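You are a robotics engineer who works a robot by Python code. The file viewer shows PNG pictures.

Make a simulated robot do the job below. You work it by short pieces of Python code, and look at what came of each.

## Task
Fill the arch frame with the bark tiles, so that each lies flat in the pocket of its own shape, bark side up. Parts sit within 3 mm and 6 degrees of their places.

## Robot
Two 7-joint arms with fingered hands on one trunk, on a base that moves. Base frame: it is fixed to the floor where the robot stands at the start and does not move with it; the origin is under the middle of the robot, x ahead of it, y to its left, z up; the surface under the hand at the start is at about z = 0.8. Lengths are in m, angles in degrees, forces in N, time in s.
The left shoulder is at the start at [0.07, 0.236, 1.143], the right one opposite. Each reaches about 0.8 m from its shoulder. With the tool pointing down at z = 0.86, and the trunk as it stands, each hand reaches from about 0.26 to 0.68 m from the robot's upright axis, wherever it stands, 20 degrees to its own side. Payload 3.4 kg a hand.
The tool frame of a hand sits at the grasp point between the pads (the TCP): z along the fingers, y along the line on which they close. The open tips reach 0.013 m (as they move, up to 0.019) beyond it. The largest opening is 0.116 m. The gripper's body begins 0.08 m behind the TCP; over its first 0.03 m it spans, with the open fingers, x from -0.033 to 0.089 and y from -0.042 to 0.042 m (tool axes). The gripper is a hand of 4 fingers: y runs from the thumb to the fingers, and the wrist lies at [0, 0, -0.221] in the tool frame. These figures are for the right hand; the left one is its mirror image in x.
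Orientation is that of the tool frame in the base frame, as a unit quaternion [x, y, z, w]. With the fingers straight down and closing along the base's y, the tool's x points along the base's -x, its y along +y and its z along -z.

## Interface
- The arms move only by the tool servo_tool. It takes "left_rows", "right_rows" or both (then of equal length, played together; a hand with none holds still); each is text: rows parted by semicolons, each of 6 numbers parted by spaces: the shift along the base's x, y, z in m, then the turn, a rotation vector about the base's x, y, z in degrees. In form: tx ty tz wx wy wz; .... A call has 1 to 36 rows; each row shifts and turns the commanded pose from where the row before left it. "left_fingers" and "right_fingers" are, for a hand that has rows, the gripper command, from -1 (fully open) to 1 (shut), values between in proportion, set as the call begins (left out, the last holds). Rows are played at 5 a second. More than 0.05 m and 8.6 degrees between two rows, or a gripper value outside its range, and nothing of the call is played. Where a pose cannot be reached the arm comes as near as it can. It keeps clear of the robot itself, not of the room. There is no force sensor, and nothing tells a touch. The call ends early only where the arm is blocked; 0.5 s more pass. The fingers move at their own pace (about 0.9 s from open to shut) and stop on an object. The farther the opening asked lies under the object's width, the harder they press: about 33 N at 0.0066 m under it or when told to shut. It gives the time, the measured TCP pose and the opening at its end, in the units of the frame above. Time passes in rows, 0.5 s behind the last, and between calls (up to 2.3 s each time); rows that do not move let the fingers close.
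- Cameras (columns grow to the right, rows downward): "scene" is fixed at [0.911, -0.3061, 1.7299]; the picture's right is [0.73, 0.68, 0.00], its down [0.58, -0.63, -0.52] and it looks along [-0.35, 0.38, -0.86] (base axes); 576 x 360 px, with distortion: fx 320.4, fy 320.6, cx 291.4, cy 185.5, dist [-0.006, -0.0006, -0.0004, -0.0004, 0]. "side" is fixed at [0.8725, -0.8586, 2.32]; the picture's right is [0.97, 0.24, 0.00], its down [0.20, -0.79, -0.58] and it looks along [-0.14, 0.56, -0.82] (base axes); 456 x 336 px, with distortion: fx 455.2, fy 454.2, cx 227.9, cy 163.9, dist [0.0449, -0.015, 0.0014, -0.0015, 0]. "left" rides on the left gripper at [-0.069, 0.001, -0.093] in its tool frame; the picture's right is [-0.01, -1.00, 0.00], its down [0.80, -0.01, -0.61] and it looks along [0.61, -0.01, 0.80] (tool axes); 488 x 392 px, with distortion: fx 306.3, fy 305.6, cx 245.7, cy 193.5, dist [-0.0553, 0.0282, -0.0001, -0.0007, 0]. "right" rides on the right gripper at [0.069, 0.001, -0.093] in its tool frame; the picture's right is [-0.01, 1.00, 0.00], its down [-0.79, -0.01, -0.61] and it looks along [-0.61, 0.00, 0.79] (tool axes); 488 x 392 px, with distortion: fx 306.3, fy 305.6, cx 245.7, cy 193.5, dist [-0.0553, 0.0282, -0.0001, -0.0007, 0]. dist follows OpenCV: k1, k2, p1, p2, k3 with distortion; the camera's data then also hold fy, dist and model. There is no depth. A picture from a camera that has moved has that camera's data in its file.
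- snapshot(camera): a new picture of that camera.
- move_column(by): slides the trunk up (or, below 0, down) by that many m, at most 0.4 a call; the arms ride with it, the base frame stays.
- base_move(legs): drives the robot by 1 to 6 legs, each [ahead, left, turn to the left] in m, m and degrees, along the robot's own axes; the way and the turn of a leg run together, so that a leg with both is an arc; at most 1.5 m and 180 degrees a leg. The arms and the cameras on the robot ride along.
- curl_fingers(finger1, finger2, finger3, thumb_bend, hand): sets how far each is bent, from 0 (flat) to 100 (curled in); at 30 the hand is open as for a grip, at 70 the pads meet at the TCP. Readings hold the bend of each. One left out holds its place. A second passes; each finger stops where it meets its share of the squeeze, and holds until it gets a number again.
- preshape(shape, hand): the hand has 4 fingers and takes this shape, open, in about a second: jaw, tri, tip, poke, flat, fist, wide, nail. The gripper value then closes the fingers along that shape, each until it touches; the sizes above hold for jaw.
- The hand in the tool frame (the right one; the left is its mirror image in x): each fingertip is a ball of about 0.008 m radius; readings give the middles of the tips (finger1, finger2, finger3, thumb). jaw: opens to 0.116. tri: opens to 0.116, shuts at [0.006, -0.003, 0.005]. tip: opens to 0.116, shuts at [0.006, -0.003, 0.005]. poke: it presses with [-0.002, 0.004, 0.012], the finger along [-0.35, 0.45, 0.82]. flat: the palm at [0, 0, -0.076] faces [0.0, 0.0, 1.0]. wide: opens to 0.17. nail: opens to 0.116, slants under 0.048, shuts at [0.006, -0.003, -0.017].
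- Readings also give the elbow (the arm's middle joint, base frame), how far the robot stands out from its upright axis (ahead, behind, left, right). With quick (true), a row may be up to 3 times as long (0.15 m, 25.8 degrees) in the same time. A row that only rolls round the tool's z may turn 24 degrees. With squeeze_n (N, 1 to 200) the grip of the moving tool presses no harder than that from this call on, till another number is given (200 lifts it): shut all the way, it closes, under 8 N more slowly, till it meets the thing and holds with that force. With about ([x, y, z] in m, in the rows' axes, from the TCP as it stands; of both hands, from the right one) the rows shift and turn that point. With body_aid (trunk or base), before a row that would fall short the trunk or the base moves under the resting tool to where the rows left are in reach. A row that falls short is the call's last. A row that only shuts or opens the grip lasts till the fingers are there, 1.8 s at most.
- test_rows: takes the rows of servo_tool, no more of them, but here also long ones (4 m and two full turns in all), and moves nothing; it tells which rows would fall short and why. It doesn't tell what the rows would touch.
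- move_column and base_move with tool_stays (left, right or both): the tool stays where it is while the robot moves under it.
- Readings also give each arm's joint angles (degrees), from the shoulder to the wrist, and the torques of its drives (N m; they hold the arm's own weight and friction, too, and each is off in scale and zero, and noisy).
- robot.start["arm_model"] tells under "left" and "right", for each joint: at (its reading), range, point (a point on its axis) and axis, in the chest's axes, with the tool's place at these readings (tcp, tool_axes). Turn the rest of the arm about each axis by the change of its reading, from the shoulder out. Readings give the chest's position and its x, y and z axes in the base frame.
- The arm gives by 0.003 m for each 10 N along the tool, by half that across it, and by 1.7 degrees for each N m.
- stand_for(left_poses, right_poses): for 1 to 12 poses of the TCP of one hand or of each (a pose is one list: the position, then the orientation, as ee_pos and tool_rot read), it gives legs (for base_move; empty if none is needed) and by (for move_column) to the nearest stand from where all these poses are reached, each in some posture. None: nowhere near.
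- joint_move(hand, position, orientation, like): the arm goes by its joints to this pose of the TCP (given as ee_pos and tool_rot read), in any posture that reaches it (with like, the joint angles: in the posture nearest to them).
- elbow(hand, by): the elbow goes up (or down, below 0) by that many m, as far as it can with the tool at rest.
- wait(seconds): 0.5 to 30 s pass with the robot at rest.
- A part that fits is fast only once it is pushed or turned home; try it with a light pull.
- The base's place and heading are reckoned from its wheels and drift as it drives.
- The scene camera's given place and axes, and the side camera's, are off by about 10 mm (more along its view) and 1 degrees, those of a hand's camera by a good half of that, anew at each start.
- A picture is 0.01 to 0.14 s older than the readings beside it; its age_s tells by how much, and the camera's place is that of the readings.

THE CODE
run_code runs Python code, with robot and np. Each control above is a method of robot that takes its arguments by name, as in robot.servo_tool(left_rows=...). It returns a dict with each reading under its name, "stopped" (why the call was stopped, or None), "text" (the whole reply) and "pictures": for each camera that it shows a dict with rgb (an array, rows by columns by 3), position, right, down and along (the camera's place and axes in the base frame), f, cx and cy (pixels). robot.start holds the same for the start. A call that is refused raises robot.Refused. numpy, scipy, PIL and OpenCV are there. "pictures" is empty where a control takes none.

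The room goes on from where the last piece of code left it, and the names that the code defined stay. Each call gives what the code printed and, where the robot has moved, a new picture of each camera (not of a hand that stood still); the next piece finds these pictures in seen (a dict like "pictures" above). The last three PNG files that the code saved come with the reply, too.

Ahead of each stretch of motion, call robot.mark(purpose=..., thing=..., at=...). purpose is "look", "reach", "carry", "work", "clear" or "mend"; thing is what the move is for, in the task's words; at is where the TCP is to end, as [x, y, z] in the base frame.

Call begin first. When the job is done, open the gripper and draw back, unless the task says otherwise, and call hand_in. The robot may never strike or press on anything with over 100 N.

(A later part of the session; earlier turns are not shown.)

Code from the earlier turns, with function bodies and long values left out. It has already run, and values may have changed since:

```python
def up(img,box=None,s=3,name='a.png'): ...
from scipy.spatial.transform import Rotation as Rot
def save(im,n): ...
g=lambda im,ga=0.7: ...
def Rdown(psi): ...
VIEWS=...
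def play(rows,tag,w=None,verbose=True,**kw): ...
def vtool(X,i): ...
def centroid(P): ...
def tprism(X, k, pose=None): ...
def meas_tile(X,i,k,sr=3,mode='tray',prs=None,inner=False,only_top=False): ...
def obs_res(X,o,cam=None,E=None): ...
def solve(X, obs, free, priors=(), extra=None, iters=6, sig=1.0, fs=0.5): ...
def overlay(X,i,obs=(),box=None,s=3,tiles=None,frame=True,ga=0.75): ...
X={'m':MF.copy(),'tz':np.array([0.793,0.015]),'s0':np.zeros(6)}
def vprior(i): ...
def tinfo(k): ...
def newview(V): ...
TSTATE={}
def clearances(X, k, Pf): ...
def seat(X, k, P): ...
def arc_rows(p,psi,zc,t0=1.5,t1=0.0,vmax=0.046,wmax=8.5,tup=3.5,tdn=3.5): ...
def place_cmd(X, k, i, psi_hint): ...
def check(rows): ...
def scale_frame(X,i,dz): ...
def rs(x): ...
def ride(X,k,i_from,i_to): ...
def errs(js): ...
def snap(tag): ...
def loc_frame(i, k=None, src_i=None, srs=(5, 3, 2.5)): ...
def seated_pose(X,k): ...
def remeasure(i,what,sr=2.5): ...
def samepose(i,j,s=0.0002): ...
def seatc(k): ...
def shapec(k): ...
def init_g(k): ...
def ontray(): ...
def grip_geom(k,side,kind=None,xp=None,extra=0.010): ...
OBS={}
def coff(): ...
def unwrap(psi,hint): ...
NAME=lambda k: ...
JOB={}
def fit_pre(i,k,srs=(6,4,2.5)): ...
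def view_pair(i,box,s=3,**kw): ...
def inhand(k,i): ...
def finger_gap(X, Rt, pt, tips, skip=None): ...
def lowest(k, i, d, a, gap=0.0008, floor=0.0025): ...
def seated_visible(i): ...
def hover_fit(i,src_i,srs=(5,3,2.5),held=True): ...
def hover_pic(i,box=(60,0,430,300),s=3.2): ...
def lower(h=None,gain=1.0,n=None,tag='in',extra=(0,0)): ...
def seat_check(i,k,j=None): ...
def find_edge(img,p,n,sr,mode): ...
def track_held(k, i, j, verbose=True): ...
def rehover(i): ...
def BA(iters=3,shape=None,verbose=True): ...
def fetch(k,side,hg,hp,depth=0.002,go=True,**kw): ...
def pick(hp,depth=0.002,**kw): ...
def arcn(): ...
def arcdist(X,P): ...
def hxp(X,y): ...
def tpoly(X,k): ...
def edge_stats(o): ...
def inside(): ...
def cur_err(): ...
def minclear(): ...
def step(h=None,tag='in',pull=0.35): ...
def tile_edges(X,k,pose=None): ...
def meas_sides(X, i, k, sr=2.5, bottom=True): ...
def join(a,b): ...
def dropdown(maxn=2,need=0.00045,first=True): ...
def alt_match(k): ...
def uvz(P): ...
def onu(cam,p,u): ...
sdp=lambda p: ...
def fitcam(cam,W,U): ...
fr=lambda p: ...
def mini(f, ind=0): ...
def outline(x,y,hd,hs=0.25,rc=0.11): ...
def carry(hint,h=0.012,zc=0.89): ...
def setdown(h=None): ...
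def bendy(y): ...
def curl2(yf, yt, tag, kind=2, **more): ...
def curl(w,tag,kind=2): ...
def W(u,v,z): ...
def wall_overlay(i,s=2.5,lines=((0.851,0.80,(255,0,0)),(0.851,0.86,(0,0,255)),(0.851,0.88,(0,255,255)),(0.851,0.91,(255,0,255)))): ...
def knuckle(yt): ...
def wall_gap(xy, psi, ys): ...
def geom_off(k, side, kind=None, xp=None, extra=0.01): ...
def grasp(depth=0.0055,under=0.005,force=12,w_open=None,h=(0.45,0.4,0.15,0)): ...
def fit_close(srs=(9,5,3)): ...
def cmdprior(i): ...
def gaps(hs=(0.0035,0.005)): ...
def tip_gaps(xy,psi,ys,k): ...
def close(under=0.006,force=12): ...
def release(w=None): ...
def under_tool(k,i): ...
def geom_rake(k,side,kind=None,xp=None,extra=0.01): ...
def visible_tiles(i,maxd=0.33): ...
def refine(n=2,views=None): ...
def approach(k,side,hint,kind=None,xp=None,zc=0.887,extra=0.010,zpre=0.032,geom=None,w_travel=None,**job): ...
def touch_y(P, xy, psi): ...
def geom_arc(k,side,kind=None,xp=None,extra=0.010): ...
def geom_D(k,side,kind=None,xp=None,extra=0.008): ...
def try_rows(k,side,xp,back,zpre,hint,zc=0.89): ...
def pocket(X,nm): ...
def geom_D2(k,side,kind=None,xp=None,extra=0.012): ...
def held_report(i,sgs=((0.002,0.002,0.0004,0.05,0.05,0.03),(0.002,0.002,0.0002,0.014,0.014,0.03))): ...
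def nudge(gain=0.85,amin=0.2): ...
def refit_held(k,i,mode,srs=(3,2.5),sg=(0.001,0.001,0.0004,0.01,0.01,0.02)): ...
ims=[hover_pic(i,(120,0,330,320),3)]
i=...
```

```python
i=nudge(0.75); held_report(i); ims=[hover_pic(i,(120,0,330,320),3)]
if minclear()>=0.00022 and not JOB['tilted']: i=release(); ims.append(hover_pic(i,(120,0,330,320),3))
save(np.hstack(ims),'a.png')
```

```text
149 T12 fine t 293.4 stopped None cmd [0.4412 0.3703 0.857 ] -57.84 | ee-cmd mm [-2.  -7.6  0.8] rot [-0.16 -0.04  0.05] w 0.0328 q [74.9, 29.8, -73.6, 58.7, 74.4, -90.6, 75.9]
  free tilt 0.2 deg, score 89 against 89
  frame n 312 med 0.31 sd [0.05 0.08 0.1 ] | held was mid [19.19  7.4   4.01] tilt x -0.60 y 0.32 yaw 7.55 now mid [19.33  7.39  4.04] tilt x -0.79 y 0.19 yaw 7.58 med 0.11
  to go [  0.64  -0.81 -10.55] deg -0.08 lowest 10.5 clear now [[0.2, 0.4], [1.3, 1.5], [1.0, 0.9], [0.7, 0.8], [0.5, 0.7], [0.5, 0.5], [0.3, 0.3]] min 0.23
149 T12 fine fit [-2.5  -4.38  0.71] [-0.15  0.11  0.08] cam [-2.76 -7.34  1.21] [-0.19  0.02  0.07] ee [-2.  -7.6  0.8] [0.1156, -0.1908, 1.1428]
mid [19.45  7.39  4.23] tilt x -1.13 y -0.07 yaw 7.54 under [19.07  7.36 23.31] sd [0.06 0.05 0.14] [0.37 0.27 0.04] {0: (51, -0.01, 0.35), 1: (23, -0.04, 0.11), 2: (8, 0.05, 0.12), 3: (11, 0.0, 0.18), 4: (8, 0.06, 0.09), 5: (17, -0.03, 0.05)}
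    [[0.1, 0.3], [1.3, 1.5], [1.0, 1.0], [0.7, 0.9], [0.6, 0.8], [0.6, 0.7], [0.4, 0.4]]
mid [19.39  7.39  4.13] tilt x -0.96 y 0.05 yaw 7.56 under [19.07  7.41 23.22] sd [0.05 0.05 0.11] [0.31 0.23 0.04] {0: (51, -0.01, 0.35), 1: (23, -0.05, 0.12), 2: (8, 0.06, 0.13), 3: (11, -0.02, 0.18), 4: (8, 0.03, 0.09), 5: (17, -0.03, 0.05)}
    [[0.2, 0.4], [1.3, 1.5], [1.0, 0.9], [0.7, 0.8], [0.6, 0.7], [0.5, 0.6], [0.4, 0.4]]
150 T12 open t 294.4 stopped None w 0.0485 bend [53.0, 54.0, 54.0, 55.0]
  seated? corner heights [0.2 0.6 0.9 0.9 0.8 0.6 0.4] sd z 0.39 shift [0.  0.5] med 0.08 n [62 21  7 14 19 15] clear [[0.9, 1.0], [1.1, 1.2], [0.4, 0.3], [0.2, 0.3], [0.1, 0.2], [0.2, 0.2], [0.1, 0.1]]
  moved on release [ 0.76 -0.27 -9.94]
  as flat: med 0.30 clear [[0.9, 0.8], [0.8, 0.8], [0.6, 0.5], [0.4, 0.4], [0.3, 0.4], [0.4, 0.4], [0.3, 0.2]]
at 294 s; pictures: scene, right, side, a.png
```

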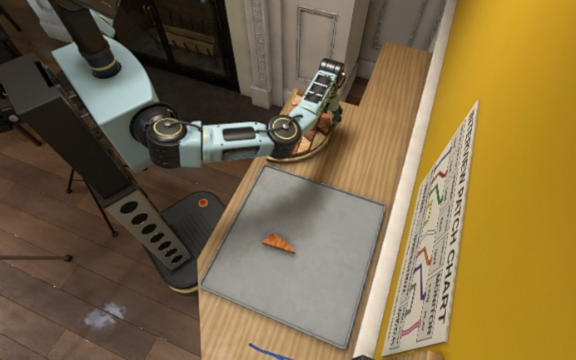

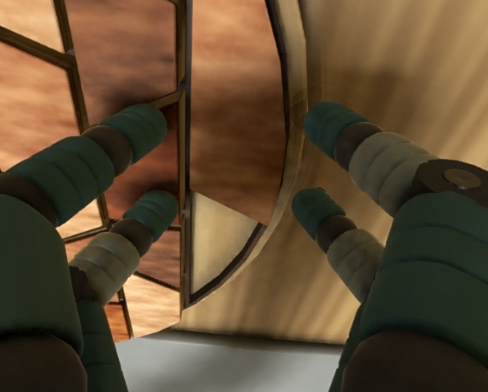

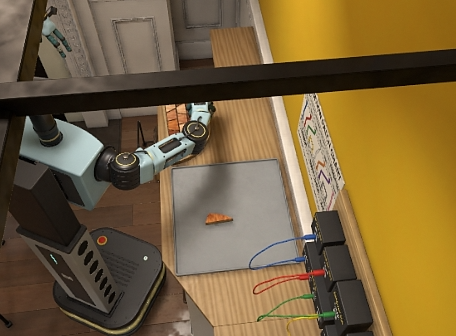

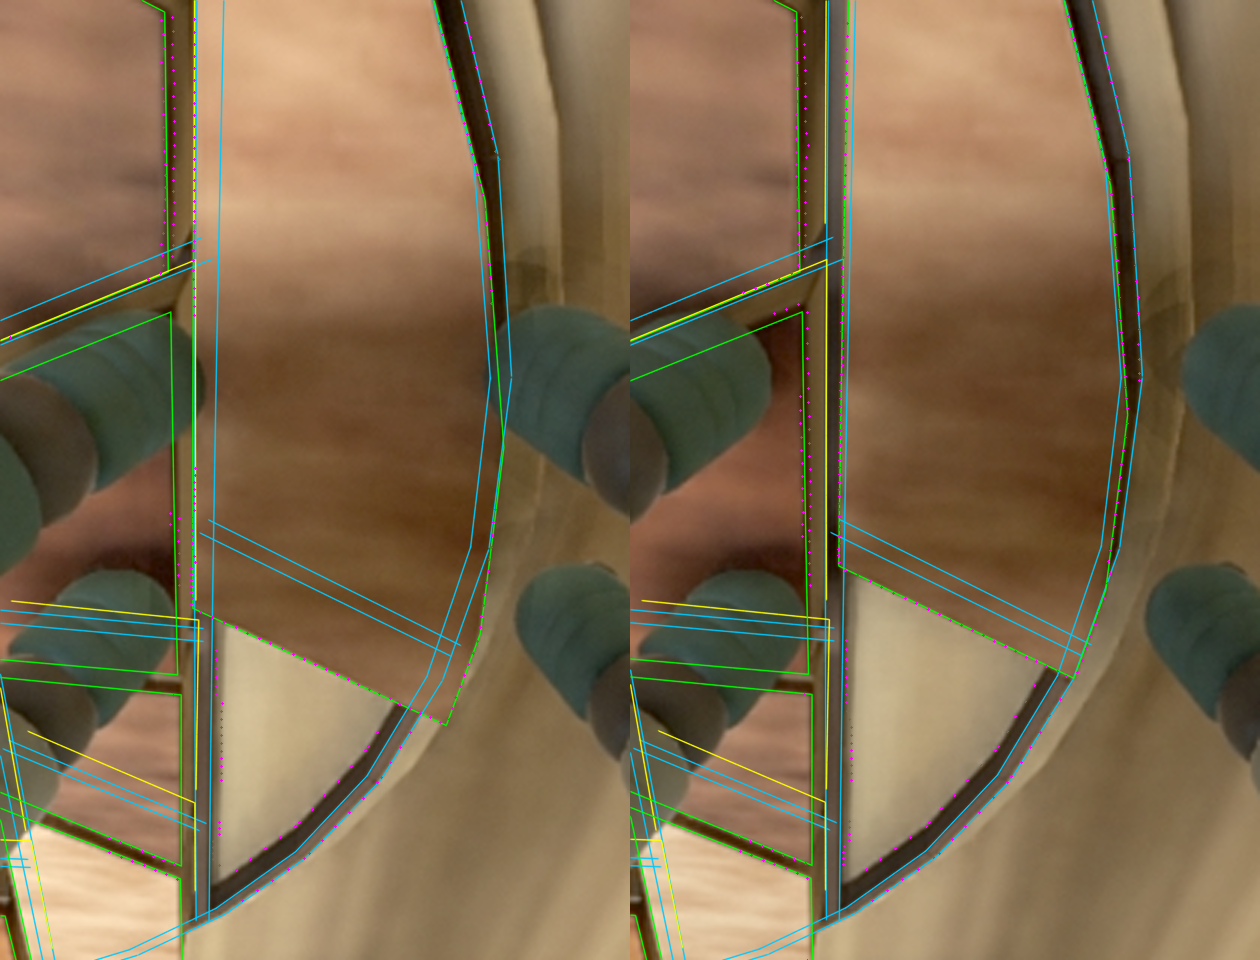

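```python
i=approach(11,-1,17,extra=0.016,geom=geom_D2,w_travel='keep',zc=0.885); print(VIEWS[i]['r']['stopped'])
for sr in (6,4,2.5):
    remeasure(i,[11],sr); solve(X,[OBS[(i,11)]],{'v%d'%i:None},[vprior(i)],[cmdprior(i)])
for key,o in OBS.items():
    if key[1]==11 and o is not None and key[0]!=i: o['w']=min(o['w'],0.08 if key[0]<100 else 0.3)
for it in range(2):
    BA(2,verbose=False); remeasure(i,[11],2.0)
BA(2,verbose=False); errs([i]); k=11
c,a,L=tinfo(k); P=X['t%d'%k].reshape(-1,2); Q,_=seat(X,k,P); print(k,(L*1e3).round(1).tolist(),(clearances(X,k,Q)*1e3).round(2).tolist(),obs_res(X,OBS[(i,11)]).std())
G=geom_D2(11,-1,None,None,0.016); print({q:G[q] for q in ('psi','w','phi','own')},(G['xy']-vtool(X,i)[1][:2])*1e3)
save(view_pair(i,(160,0,330,240),5,frame=False),'a.png')
```

```text
151 T11 pre t 298.3 stopped None cmd [ 0.6443 -0.0679  0.8573] 16.95 | ee-cmd mm [-0.7 -7.   1.2] rot [ 0.1   0.13 -0.04] w 0.0482 q [63.6, 131.8, -90.0, 128.9, 91.5, -63.4, -29.0]
None
151 T11 pre fit [-0.92 -4.37  0.62] [0.01 0.08 0.13] cam [-1.18 -6.46  1.04] [0.15 0.08 0.04] ee [-0.7 -7.   1.2] [0.1153, -0.1933, 1.1418]
11 [[-44.5, -14.1], [59.9, -14.1], [35.2, 3.2], [8.8, 15.6], [-18.8, 23.0], [-25.9, 23.6]] [[0.52, 0.55], [0.55, 0.51], [0.51, 0.45], [0.47, 0.52], [0.65, 0.59], [0.63, 0.38]] 0.12489046980491698
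{'psi': np.float64(17.010455721848114), 'w': np.float64(0.031906321708179045), 'phi': np.float64(-7.458680136246431), 'own': array([0.00793231, 0.01764488, 0.01286513, 0.00793231])} [-0.56195007  0.35595361]
at 298 s; pictures: scene, right, side, a.png
```

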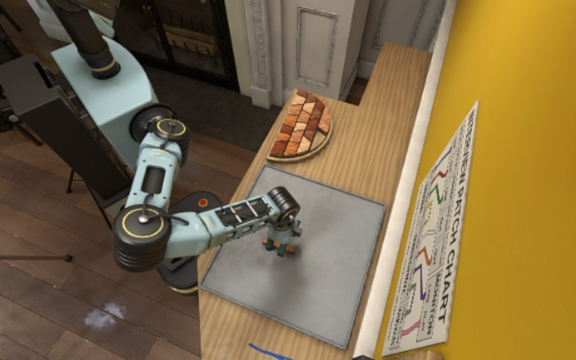

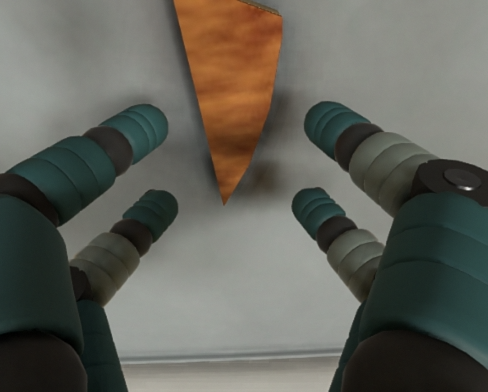

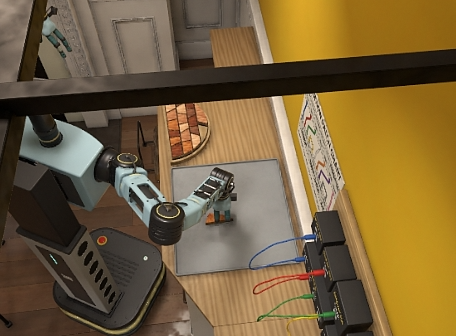

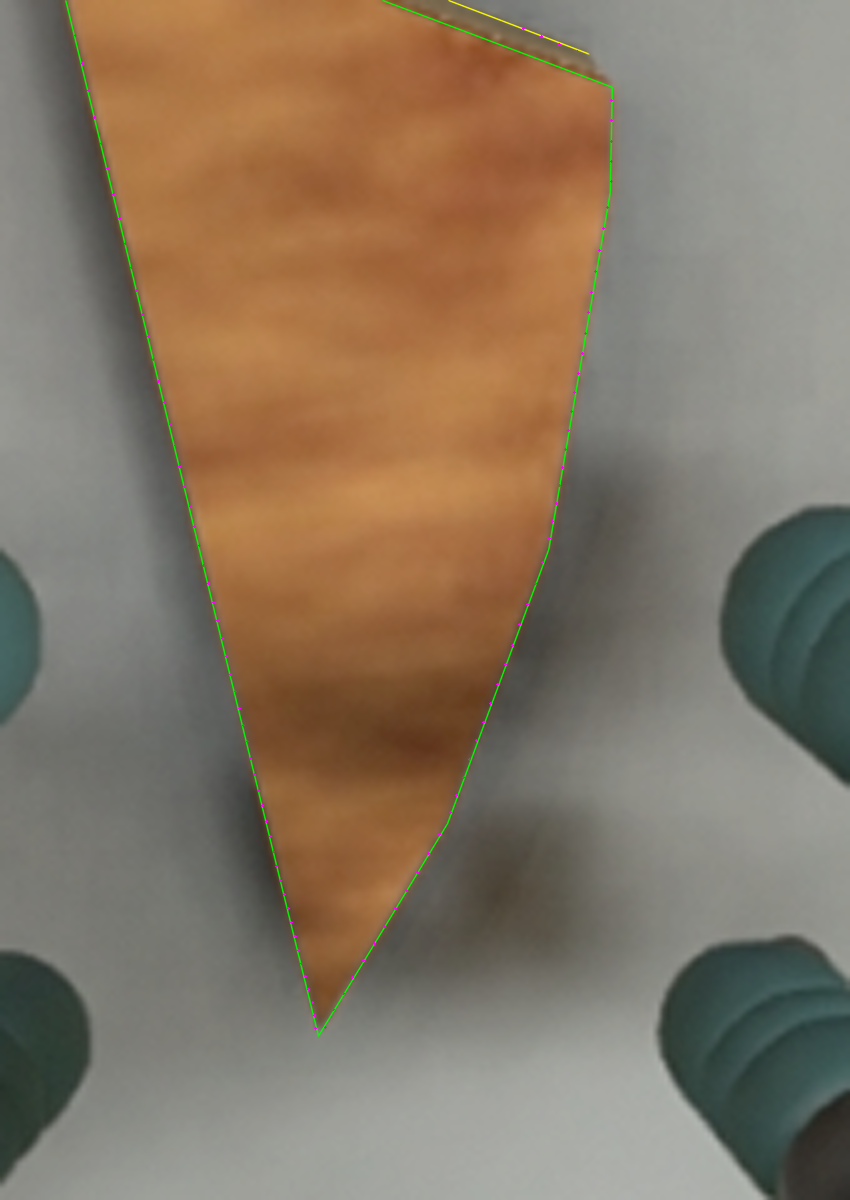

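```python
i2=grasp(depth=0.0006,under=0.006); k=11
Rt,pt=vtool(X,i2); com=(np.r_[centroid(tprism(X,k,VIEWS[i2]['tiles'][k])[0][:,:2]),X['tz'].sum()]-pt)@Rt*1e3; print('centre of mass in the hand',com.round(2))
P=X['t11'].reshape(-1,2); Q,_=seat(X,k,P); print((clearances(X,k,Q)*1e3).round(2).tolist())
ims=[hover_pic(i2,(130,0,360,290),3)]
if abs(com[0]-19)<1.5 and obs_res(X,VIEWS[i2]['held']).std()<0.5 and VIEWS[i2]['r']['right_grip_width']<JOB['w']-0.001:
    FOFF=np.array([-0.0019,-0.0045,0.0002])+np.r_[Rdown(-73)[:2,1]*0.0007,0]
    i=carry(-73); FOFF=np.array([-0.0019,-0.0046,0.0002]); print(VIEWS[i]['r']['right_fingertips']); held_report(i); ims.append(hover_pic(i,(100,0,380,290),3))
save(np.hstack(ims),'a.png')
```

```text
152 T11 down t 299.5 stopped None cmd [ 0.6438 -0.0675  0.8278] 16.88 | ee-cmd mm [-1.9 -8.3  1.5] rot [0.1  0.13 0.02] w 0.0482 q [63.7, 128.4, -95.5, 127.2, 87.3, -59.2, -26.9]
  torques [-0.16, 0.07, 0.1] off [-0.   0.2] z -0.7
153 T11 close t 300.8 stopped None w 0.0304 bend [60.0, 54.0, 54.0, 60.0]
shift mm [-0.21 -0.31] deg 0.07 rms 0.19 clear 0.53 sd 0.06 mid [17.65  4.71  2.81] tilt x 0.44 y 0.63 yaw -7.55 tips [[0.0188, 0.0217, 0.0038], [-0.0186, 0.0325, 0.0053], [-0.019, -0.0324, 0.0055], [0.0197, -0.0229, 0.0049]]
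centre of mass in the hand [19.26 -1.75  3.27]
[[0.48, 0.58], [0.58, 0.49], [0.55, 0.47], [0.47, 0.53], [0.58, 0.55], [0.62, 0.42]]
154 T11 hover t 304.8 stopped None cmd [0.4714 0.2893 0.8616] -72.94 | ee-cmd mm [-1.5 -8.   1.9] rot [-0.32 -0.05  0.03] w 0.03 q [69.0, 50.0, -70.5, 87.4, 76.5, -92.5, 99.1]
  free tilt 1.3 deg, score 91 against 87
  frame n 212 med 0.24 sd [0.1  0.09 0.19] | held was mid [17.65  4.71  2.81] tilt x 0.44 y 0.63 yaw -7.55 now mid [17.82  5.45  2.79] tilt x 0.31 y -0.18 yaw -7.53 med 0.12
  to go [ -0.18   0.51 -16.11] deg -0.03 lowest 12.0 clear now [[0.4, 0.6], [0.3, 0.2], [0.4, 0.3], [0.4, 0.5], [0.6, 0.6], [1.1, 0.9]] min 0.22
154 T11 hover fit [-1.45 -5.03  0.32] [-0.08 -0.01  0.06] cam [-0.75 -6.36 -0.78] [-0.02 -0.13 -0.1 ] ee [-1.5 -8.   1.9] [0.1146, -0.1909, 1.1401]
[[0.019, 0.0226, 0.0047], [-0.0186, 0.0325, 0.0053], [-0.019, -0.0324, 0.0055], [0.019, -0.022, 0.0035]]
mid [17.96  5.55  2.86] tilt x 0.28 y -1.71 yaw -7.48 under [18.06  4.98 21.95] sd [0.06 0.03 0.05] [0.46 0.26 0.03] {0: (54, -0.01, 0.69), 1: (13, -0.04, 0.08), 2: (14, -0.01, 0.07), 3: (9, -0.04, 0.11), 4: (6, 0.04, 0.15), 11: (13, -0.04, 0.1), 23: (10, 0.08, 0.05)}
    [[0.0, 0.1], [0.8, 0.7], [0.8, 0.7], [0.8, 0.9], [1.0, 1.0], [1.1, 0.9]]
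mid [17.91  5.5   2.82] tilt x 0.29 y -1.05 yaw -7.50 under [18.    5.16 21.92] sd [0.05 0.03 0.05] [0.36 0.21 0.03] {0: (54, -0.01, 0.69), 1: (13, -0.0, 0.11), 2: (14, -0.04, 0.07), 3: (9, -0.03, 0.11), 4: (6, 0.11, 0.14), 11: (13, -0.03, 0.1), 23: (10, -0.02, 0.12)}
    [[0.2, 0.3], [0.6, 0.5], [0.6, 0.5], [0.6, 0.7], [0.8, 0.8], [1.1, 0.9]]
at 305 s; pictures: scene, right, side, a.png
```

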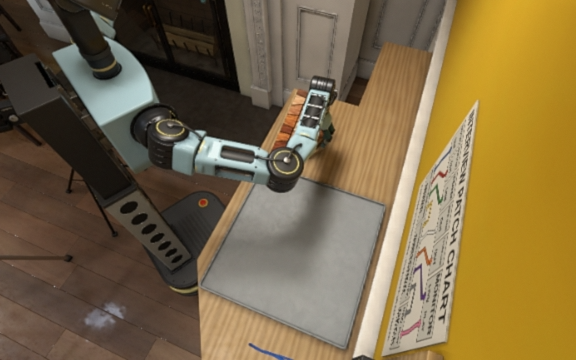

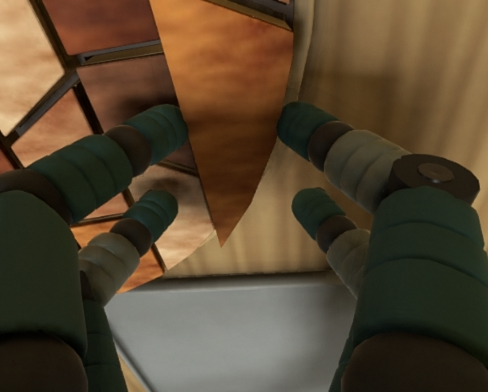

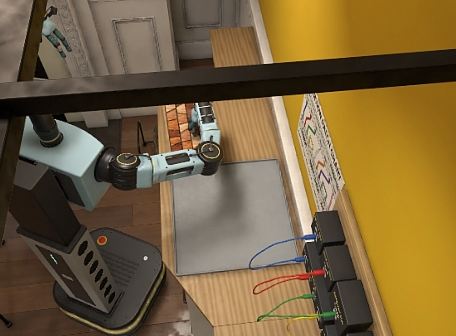

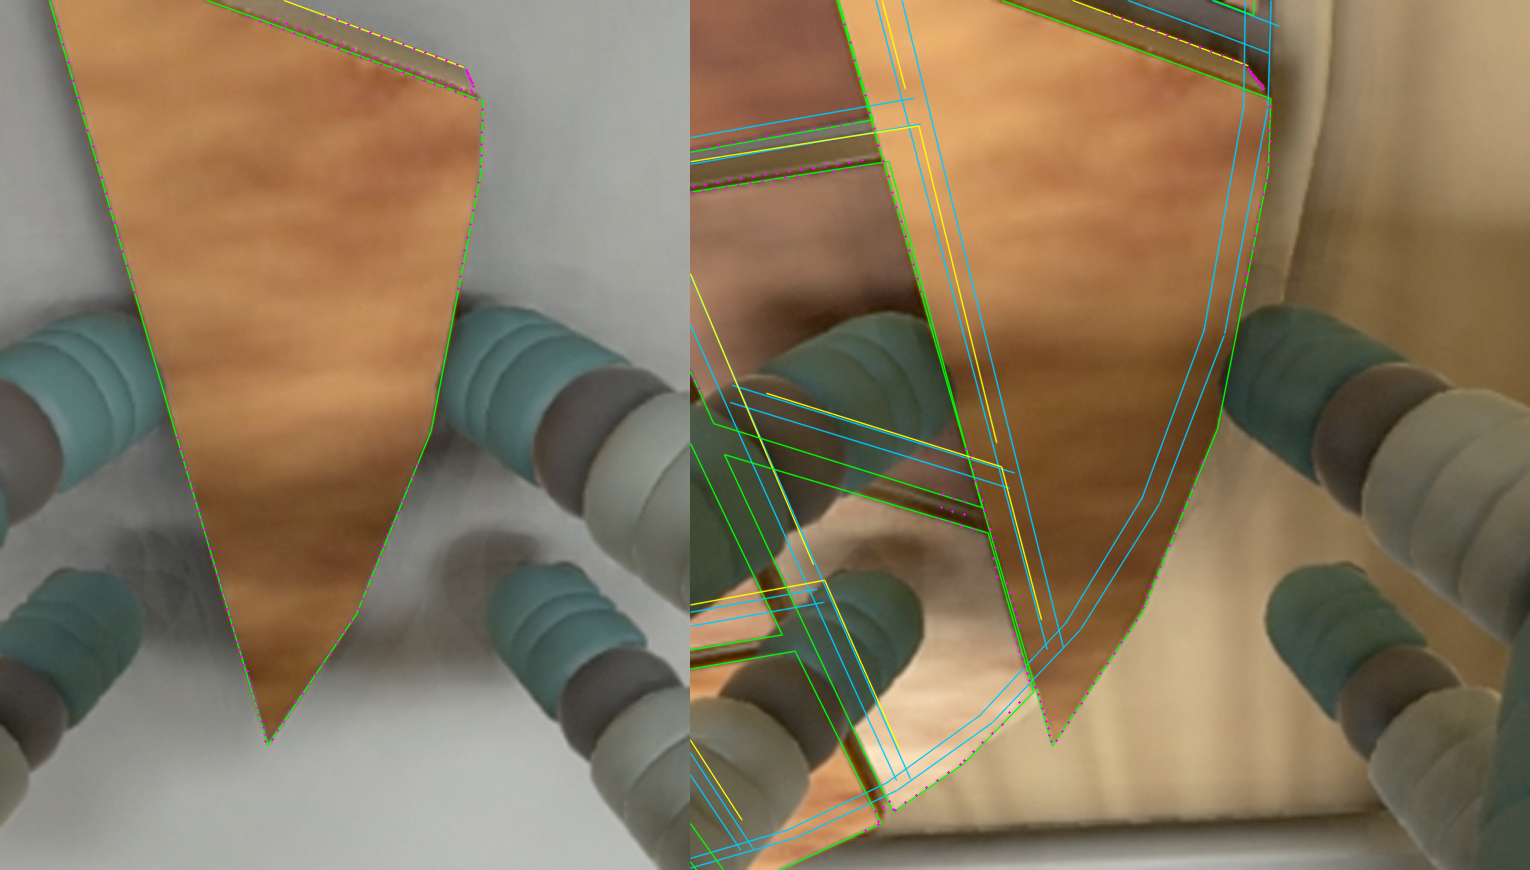

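```python
a=[up(g(VIEWS[j]['cam']['rgb'],0.65),(255,0,305,50),14,'b.png') for j in (152,153,154)]
save(np.hstack(a),'a.png')
JOB['tight']=True
nm=VIEWS[154]['tiles'][11]; mu=ride(X,11,153,154)
for it in range(3):
    o=join(meas_tile(X,154,11,sr=2.0,mode='first',only_top=True),meas_sides(X,154,11,2.0,bottom=True))
    sdv=solve(X,[o],{nm:None},[(nm,mu,np.array((0.002,0.002,0.0004,0.05,0.05,0.03)))],sig=0.3)[nm]; print(inhand(11,154),(under_tool(11,154).mean(0)*1e3).round(2),np.degrees(sdv[3:]).round(2))
VIEWS[154]['held']=o; print((under_tool(11,153).mean(0)*1e3).round(2))
save(np.hstack([overlay(X,j,[VIEWS[j]['held']],box=(255,0,305,50),s=14,tiles=[11],frame=False,ga=0.65) for j in (153,154)]),'b.png')
```

```text
mid [17.96  5.55  2.86] tilt x 0.28 y -1.71 yaw -7.48 [18.06  4.98 21.95] [0.46 0.26 0.03]
mid [17.97  5.53  2.83] tilt x 0.26 y -1.57 yaw -7.48 [18.06  5.01 21.92] [0.39 0.23 0.03]
mid [17.97  5.53  2.83] tilt x 0.26 y -1.57 yaw -7.48 [18.06  5.01 21.92] [0.39 0.23 0.03]
[17.79  4.92 21.91]
at 305 s; pictures: b.png
```

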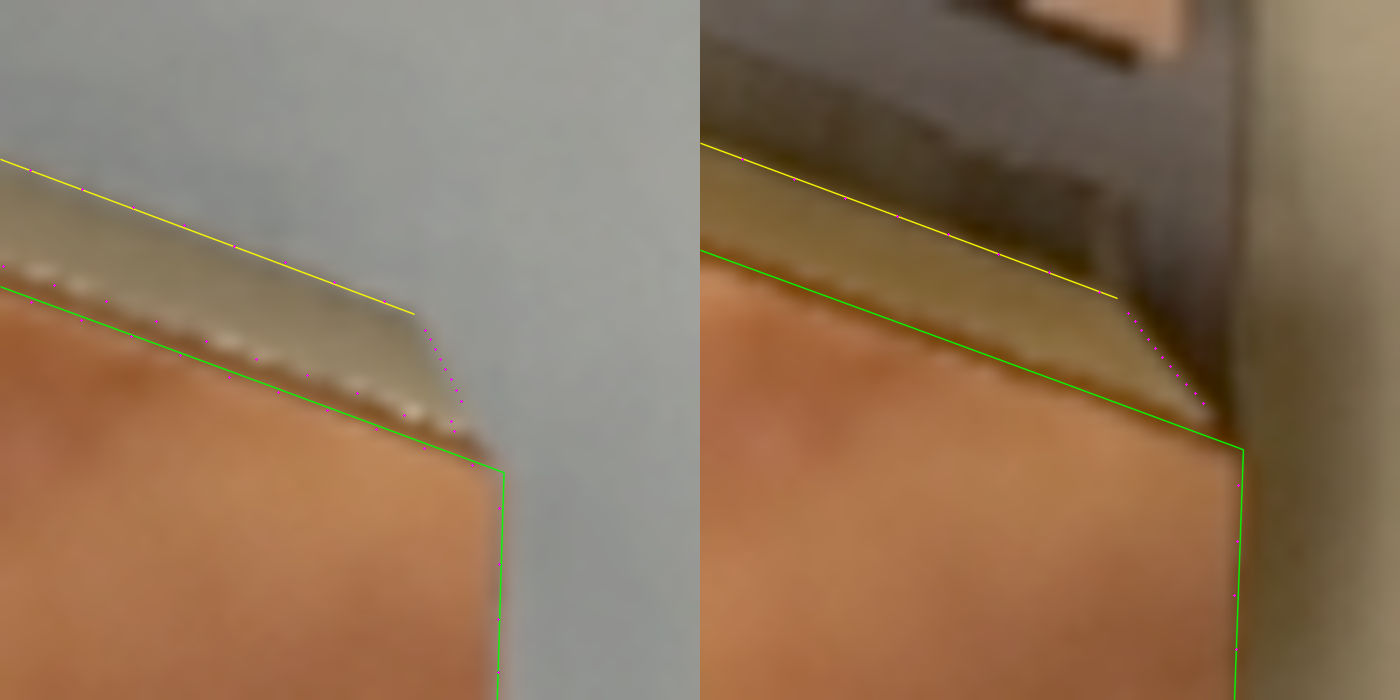

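```python
import io,contextlib
Rt,pt=vtool(X,154); Tt=(np.vstack(tprism(X,11,nm))-pt)@Rt
old_v=X['v154'].copy(); old=(Rt,pt); BA(3,verbose=False)
# keep the in-hand pose while the view's pose was refined
Rn,pn=vtool(X,154); d_=X[nm]; c_=np.r_[centroid(tpoly(X,11)),X['tz'][0]+X['tz'][1]/2]; D_=Rn@Rt.T
X[nm]=np.r_[D_@(c_+d_[:3]-pt)+pn-c_,Rot.from_matrix(D_@Rot.from_rotvec(d_[3:]).as_matrix()).as_rotvec()]
solve(X,[o],{nm:None},[(nm,X[nm].copy(),np.array((0.002,0.002,0.0004,0.05,0.05,0.03)))],sig=0.3)
print('view moved',((pn-pt)*1e3).round(2),inhand(11,154))
JOB['close']=154; d,a,cl,cl0=place_cmd(X,11,154,JOB['hint']); JOB.update(d=d,a=a,low=lowest(11,154,d,a),last=154); print((d*1e3).round(2),a,JOB['low'],(cl0*1e3).round(1).tolist())
i=step(h=JOB['low']-0.0005,tag='low',pull=0.2); held_report(i); save(hover_pic(i,(0,0,380,320),3.2),'a.png')
```

```text
view moved [ 0.02  0.02 -0.04] mid [17.97  5.53  2.84] tilt x 0.25 y -1.64 yaw -7.48
[  0.25   0.5  -16.04] 0.0035125039169177957 0.011750000000000009 [[0.1, 0.1], [0.7, 0.7], [0.8, 0.7], [0.8, 0.9], [1.0, 1.0], [1.1, 0.9]]
155 T11 low t 305.7 stopped None cmd [0.4718 0.2897 0.8569] -72.94 | ee-cmd mm [-2.  -8.  -0.2] rot [-0.32 -0.05  0.02] w 0.03 q [68.5, 49.9, -70.6, 87.1, 76.2, -92.0, 98.9]
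  free tilt 0.1 deg, score 102 against 102
  frame n 255 med 0.20 sd [0.07 0.07 0.15] | held was mid [17.97  5.53  2.84] tilt x 0.25 y -1.64 yaw -7.48 now mid [17.95  5.54  2.86] tilt x 0.42 y -1.72 yaw -7.54 med 0.07
  to go [ -0.02   0.09 -11.4 ] deg -0.06 lowest 11.8 clear now [[0.4, 0.6], [0.5, 0.4], [0.5, 0.5], [0.5, 0.6], [0.6, 0.6], [0.7, 0.6]] min 0.40
155 T11 low fit [-1.49 -5.03  0.47] [-0.13  0.03  0.07] cam [-2.33 -7.75  0.77] [-0.25 -0.12 -0.12] ee [-2.  -8.  -0.2] [0.1146, -0.1908, 1.1401]
mid [17.95  5.55  2.87] tilt x 0.44 y -1.86 yaw -7.53 under [18.1   4.93 21.96] sd [0.05 0.03 0.05] [0.4  0.23 0.02] {0: (53, -0.01, 0.13), 1: (13, -0.05, 0.08), 2: (14, -0.01, 0.09), 3: (9, -0.1, 0.15), 4: (6, 0.04, 0.08), 11: (12, -0.07, 0.13), 23: (11, 0.07, 0.09)}
    [[0.4, 0.6], [0.5, 0.5], [0.6, 0.5], [0.5, 0.6], [0.7, 0.7], [0.7, 0.6]]
mid [17.95  5.55  2.87] tilt x 0.44 y -1.80 yaw -7.53 under [18.09  4.95 21.96] sd [0.05 0.03 0.05] [0.35 0.2  0.02] {0: (53, -0.01, 0.13), 1: (13, -0.05, 0.09), 2: (14, -0.01, 0.09), 3: (9, -0.1, 0.15), 4: (6, 0.04, 0.08), 11: (12, -0.06, 0.13), 23: (11, 0.06, 0.09)}
    [[0.4, 0.6], [0.5, 0.5], [0.6, 0.5], [0.5, 0.6], [0.7, 0.6], [0.7, 0.6]]
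at 306 s; pictures: scene, right, side, a.png
```

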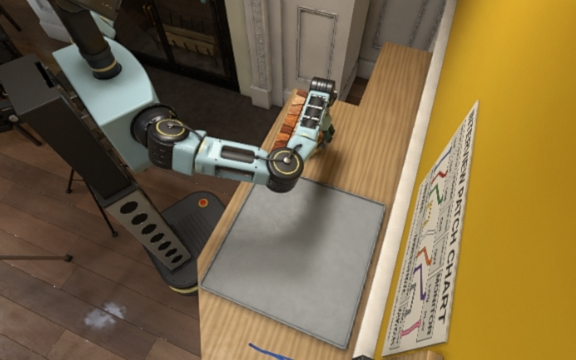

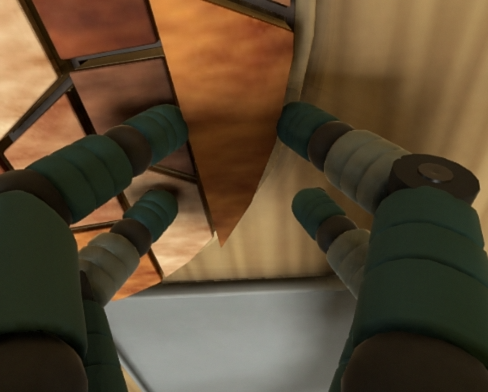

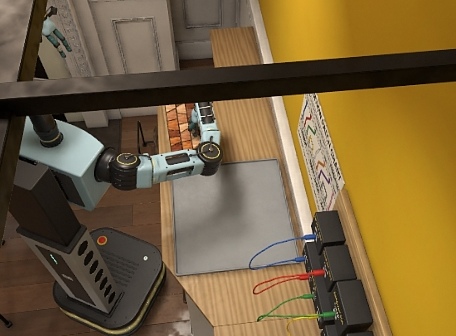

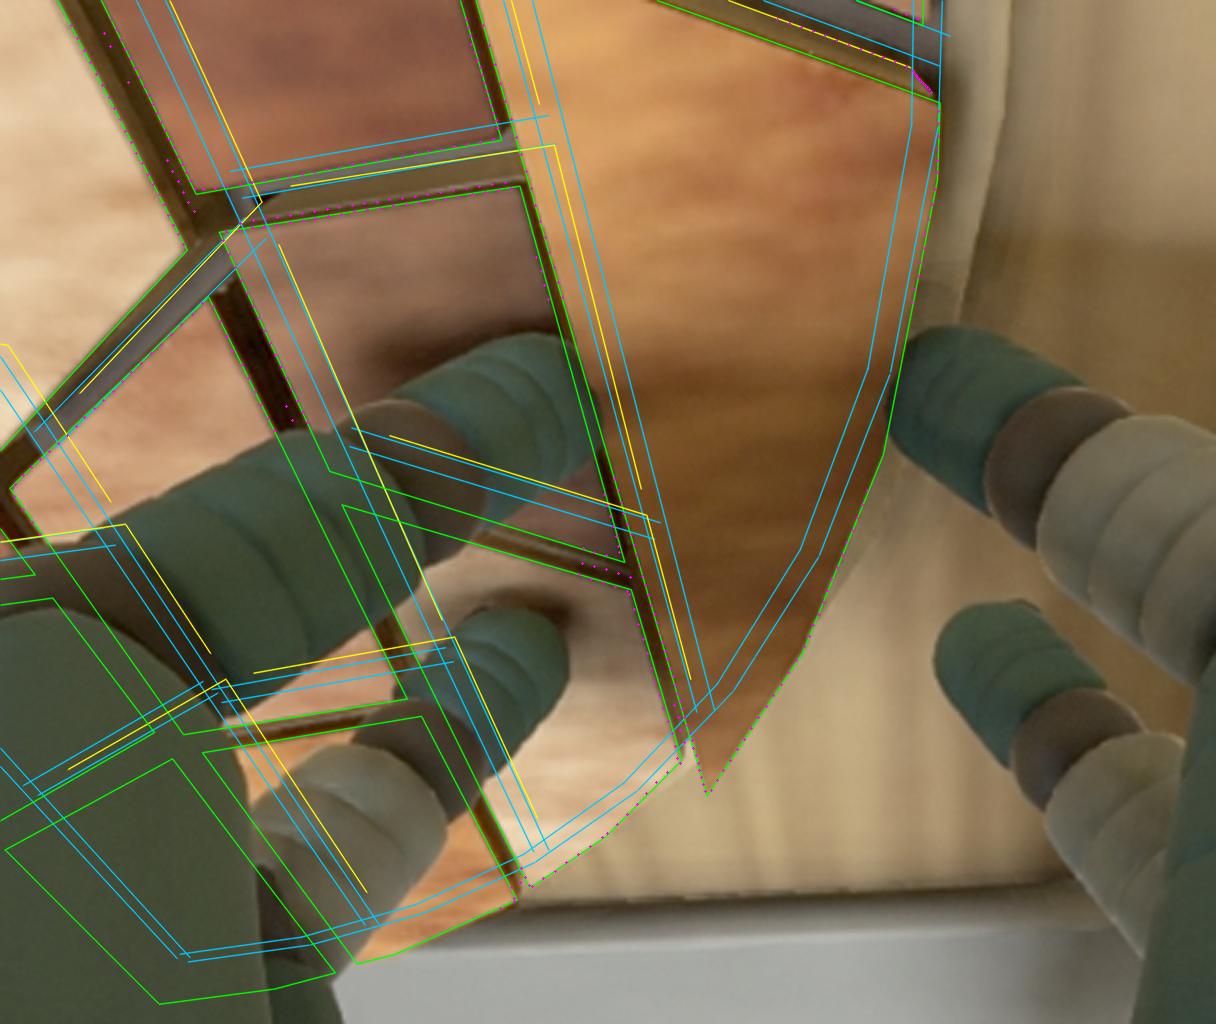

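```python
i=release(); save(hover_pic(i,(0,0,380,320),3.2),'a.png')
```

```text
156 T11 open t 306.8 stopped None w 0.0421 bend [56.0, 54.0, 54.0, 55.0]
  seated? corner heights [0.1 0.5 0.5 0.5 0.4 0.4] sd z 0.73 shift [-0.4  0.2] med 0.08 n [61 12 16 20  5] clear [[0.4, 0.3], [1.0, 0.9], [0.9, 0.8], [0.8, 0.8], [0.8, 0.7], [0.5, 0.2]]
  moved on release [ -0.31   0.28 -11.02]
  as flat: med 0.08 clear [[0.2, 0.0], [1.0, 0.8], [1.0, 0.8], [0.8, 0.8], [0.9, 0.8], [0.9, 0.5]]
at 307 s; pictures: scene, right, side, a.png
```

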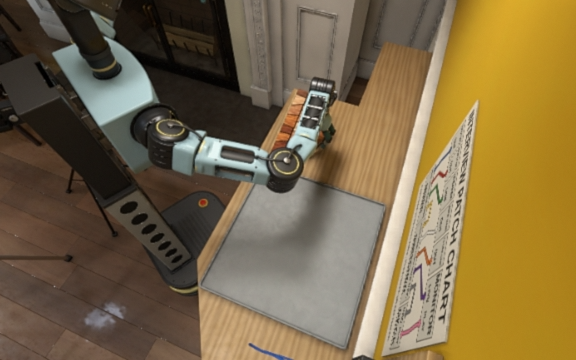

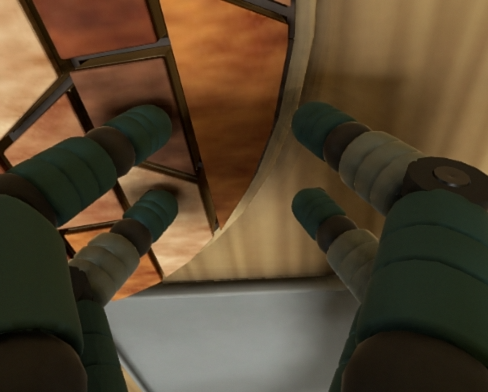

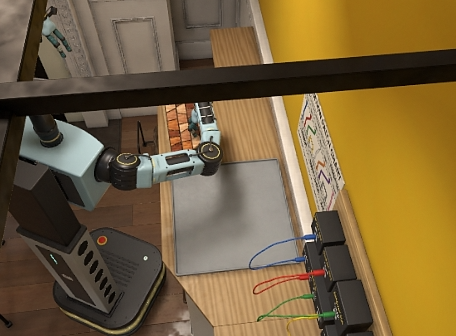

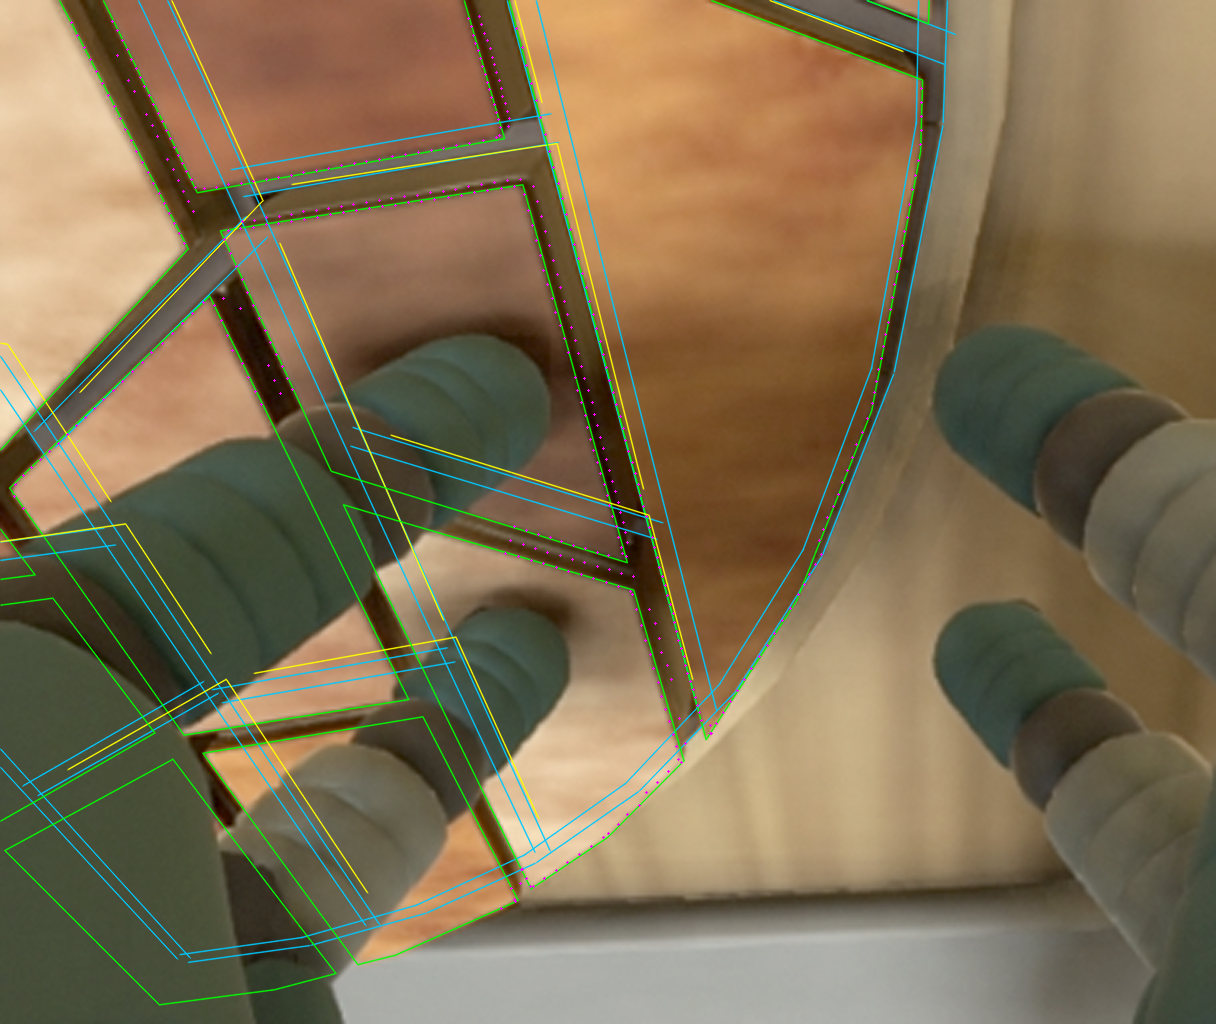

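```python
tgt=np.array([0.31,0.15,1.0]); rows=arc_rows(tgt,62,1.0,t0=2,t1=0,tup=9,tdn=1); print(len(rows)); check(rows)
robot.mark(purpose='clear',thing='arch frame with all bark tiles',at=tgt.round(3).tolist())
V=play(rows[:5],'draw back 1'); assert V['r']['stopped'] is None
i=newview(play(rows[5:],'draw back 2',w=0.116)); JOB['k']=None
allk=sorted(TSTATE); VIEWS[i]['tiles']=dict(TSTATE)
for sr in (5,3,2.0):
    remeasure(i,allk,sr); solve(X,[OBS[(i,j)] for j in allk],{'v%d'%i:None},[vprior(i)],[cmdprior(i)],sig=0.7)
errs([i]); up(g(VIEWS[i]['cam']['rgb']),(60,40,440,340),3.6,'a.png'); save(overlay(X,i,[],box=(60,40,440,340),s=3.6,frame=False),'b.png')
```

```text
20
157 draw back 1 t 308.4 stopped None cmd [0.4513 0.2721 0.9403] -55.88 | ee-cmd mm [-3.1 -7.4  0.8] rot [ 0.15 -0.21 -0.17] w 0.0442 q [74.9, 51.5, -66.4, 95.5, 81.3, -102.3, 88.4]
158 draw back 2 t 311.9 stopped None cmd [0.31 0.15 1.  ] 62.0 | ee-cmd mm [-0.8 -8.1  1.8] rot [ 0.06 -0.1  -0.41] w 0.1155 q [90.1, 48.5, -73.6, 125.6, 99.6, -103.2, 7.8]
158 draw back 2 fit [-0.43 -3.78  0.64] [ 0.1   0.12 -0.33] cam [-0.85 -7.37  0.75] [ 0.07  0.23 -0.42] ee [-0.8 -8.1  1.8] [0.1142, -0.1912, 1.1401]
at 312 s; pictures: scene, right, side, a.png, b.png
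```

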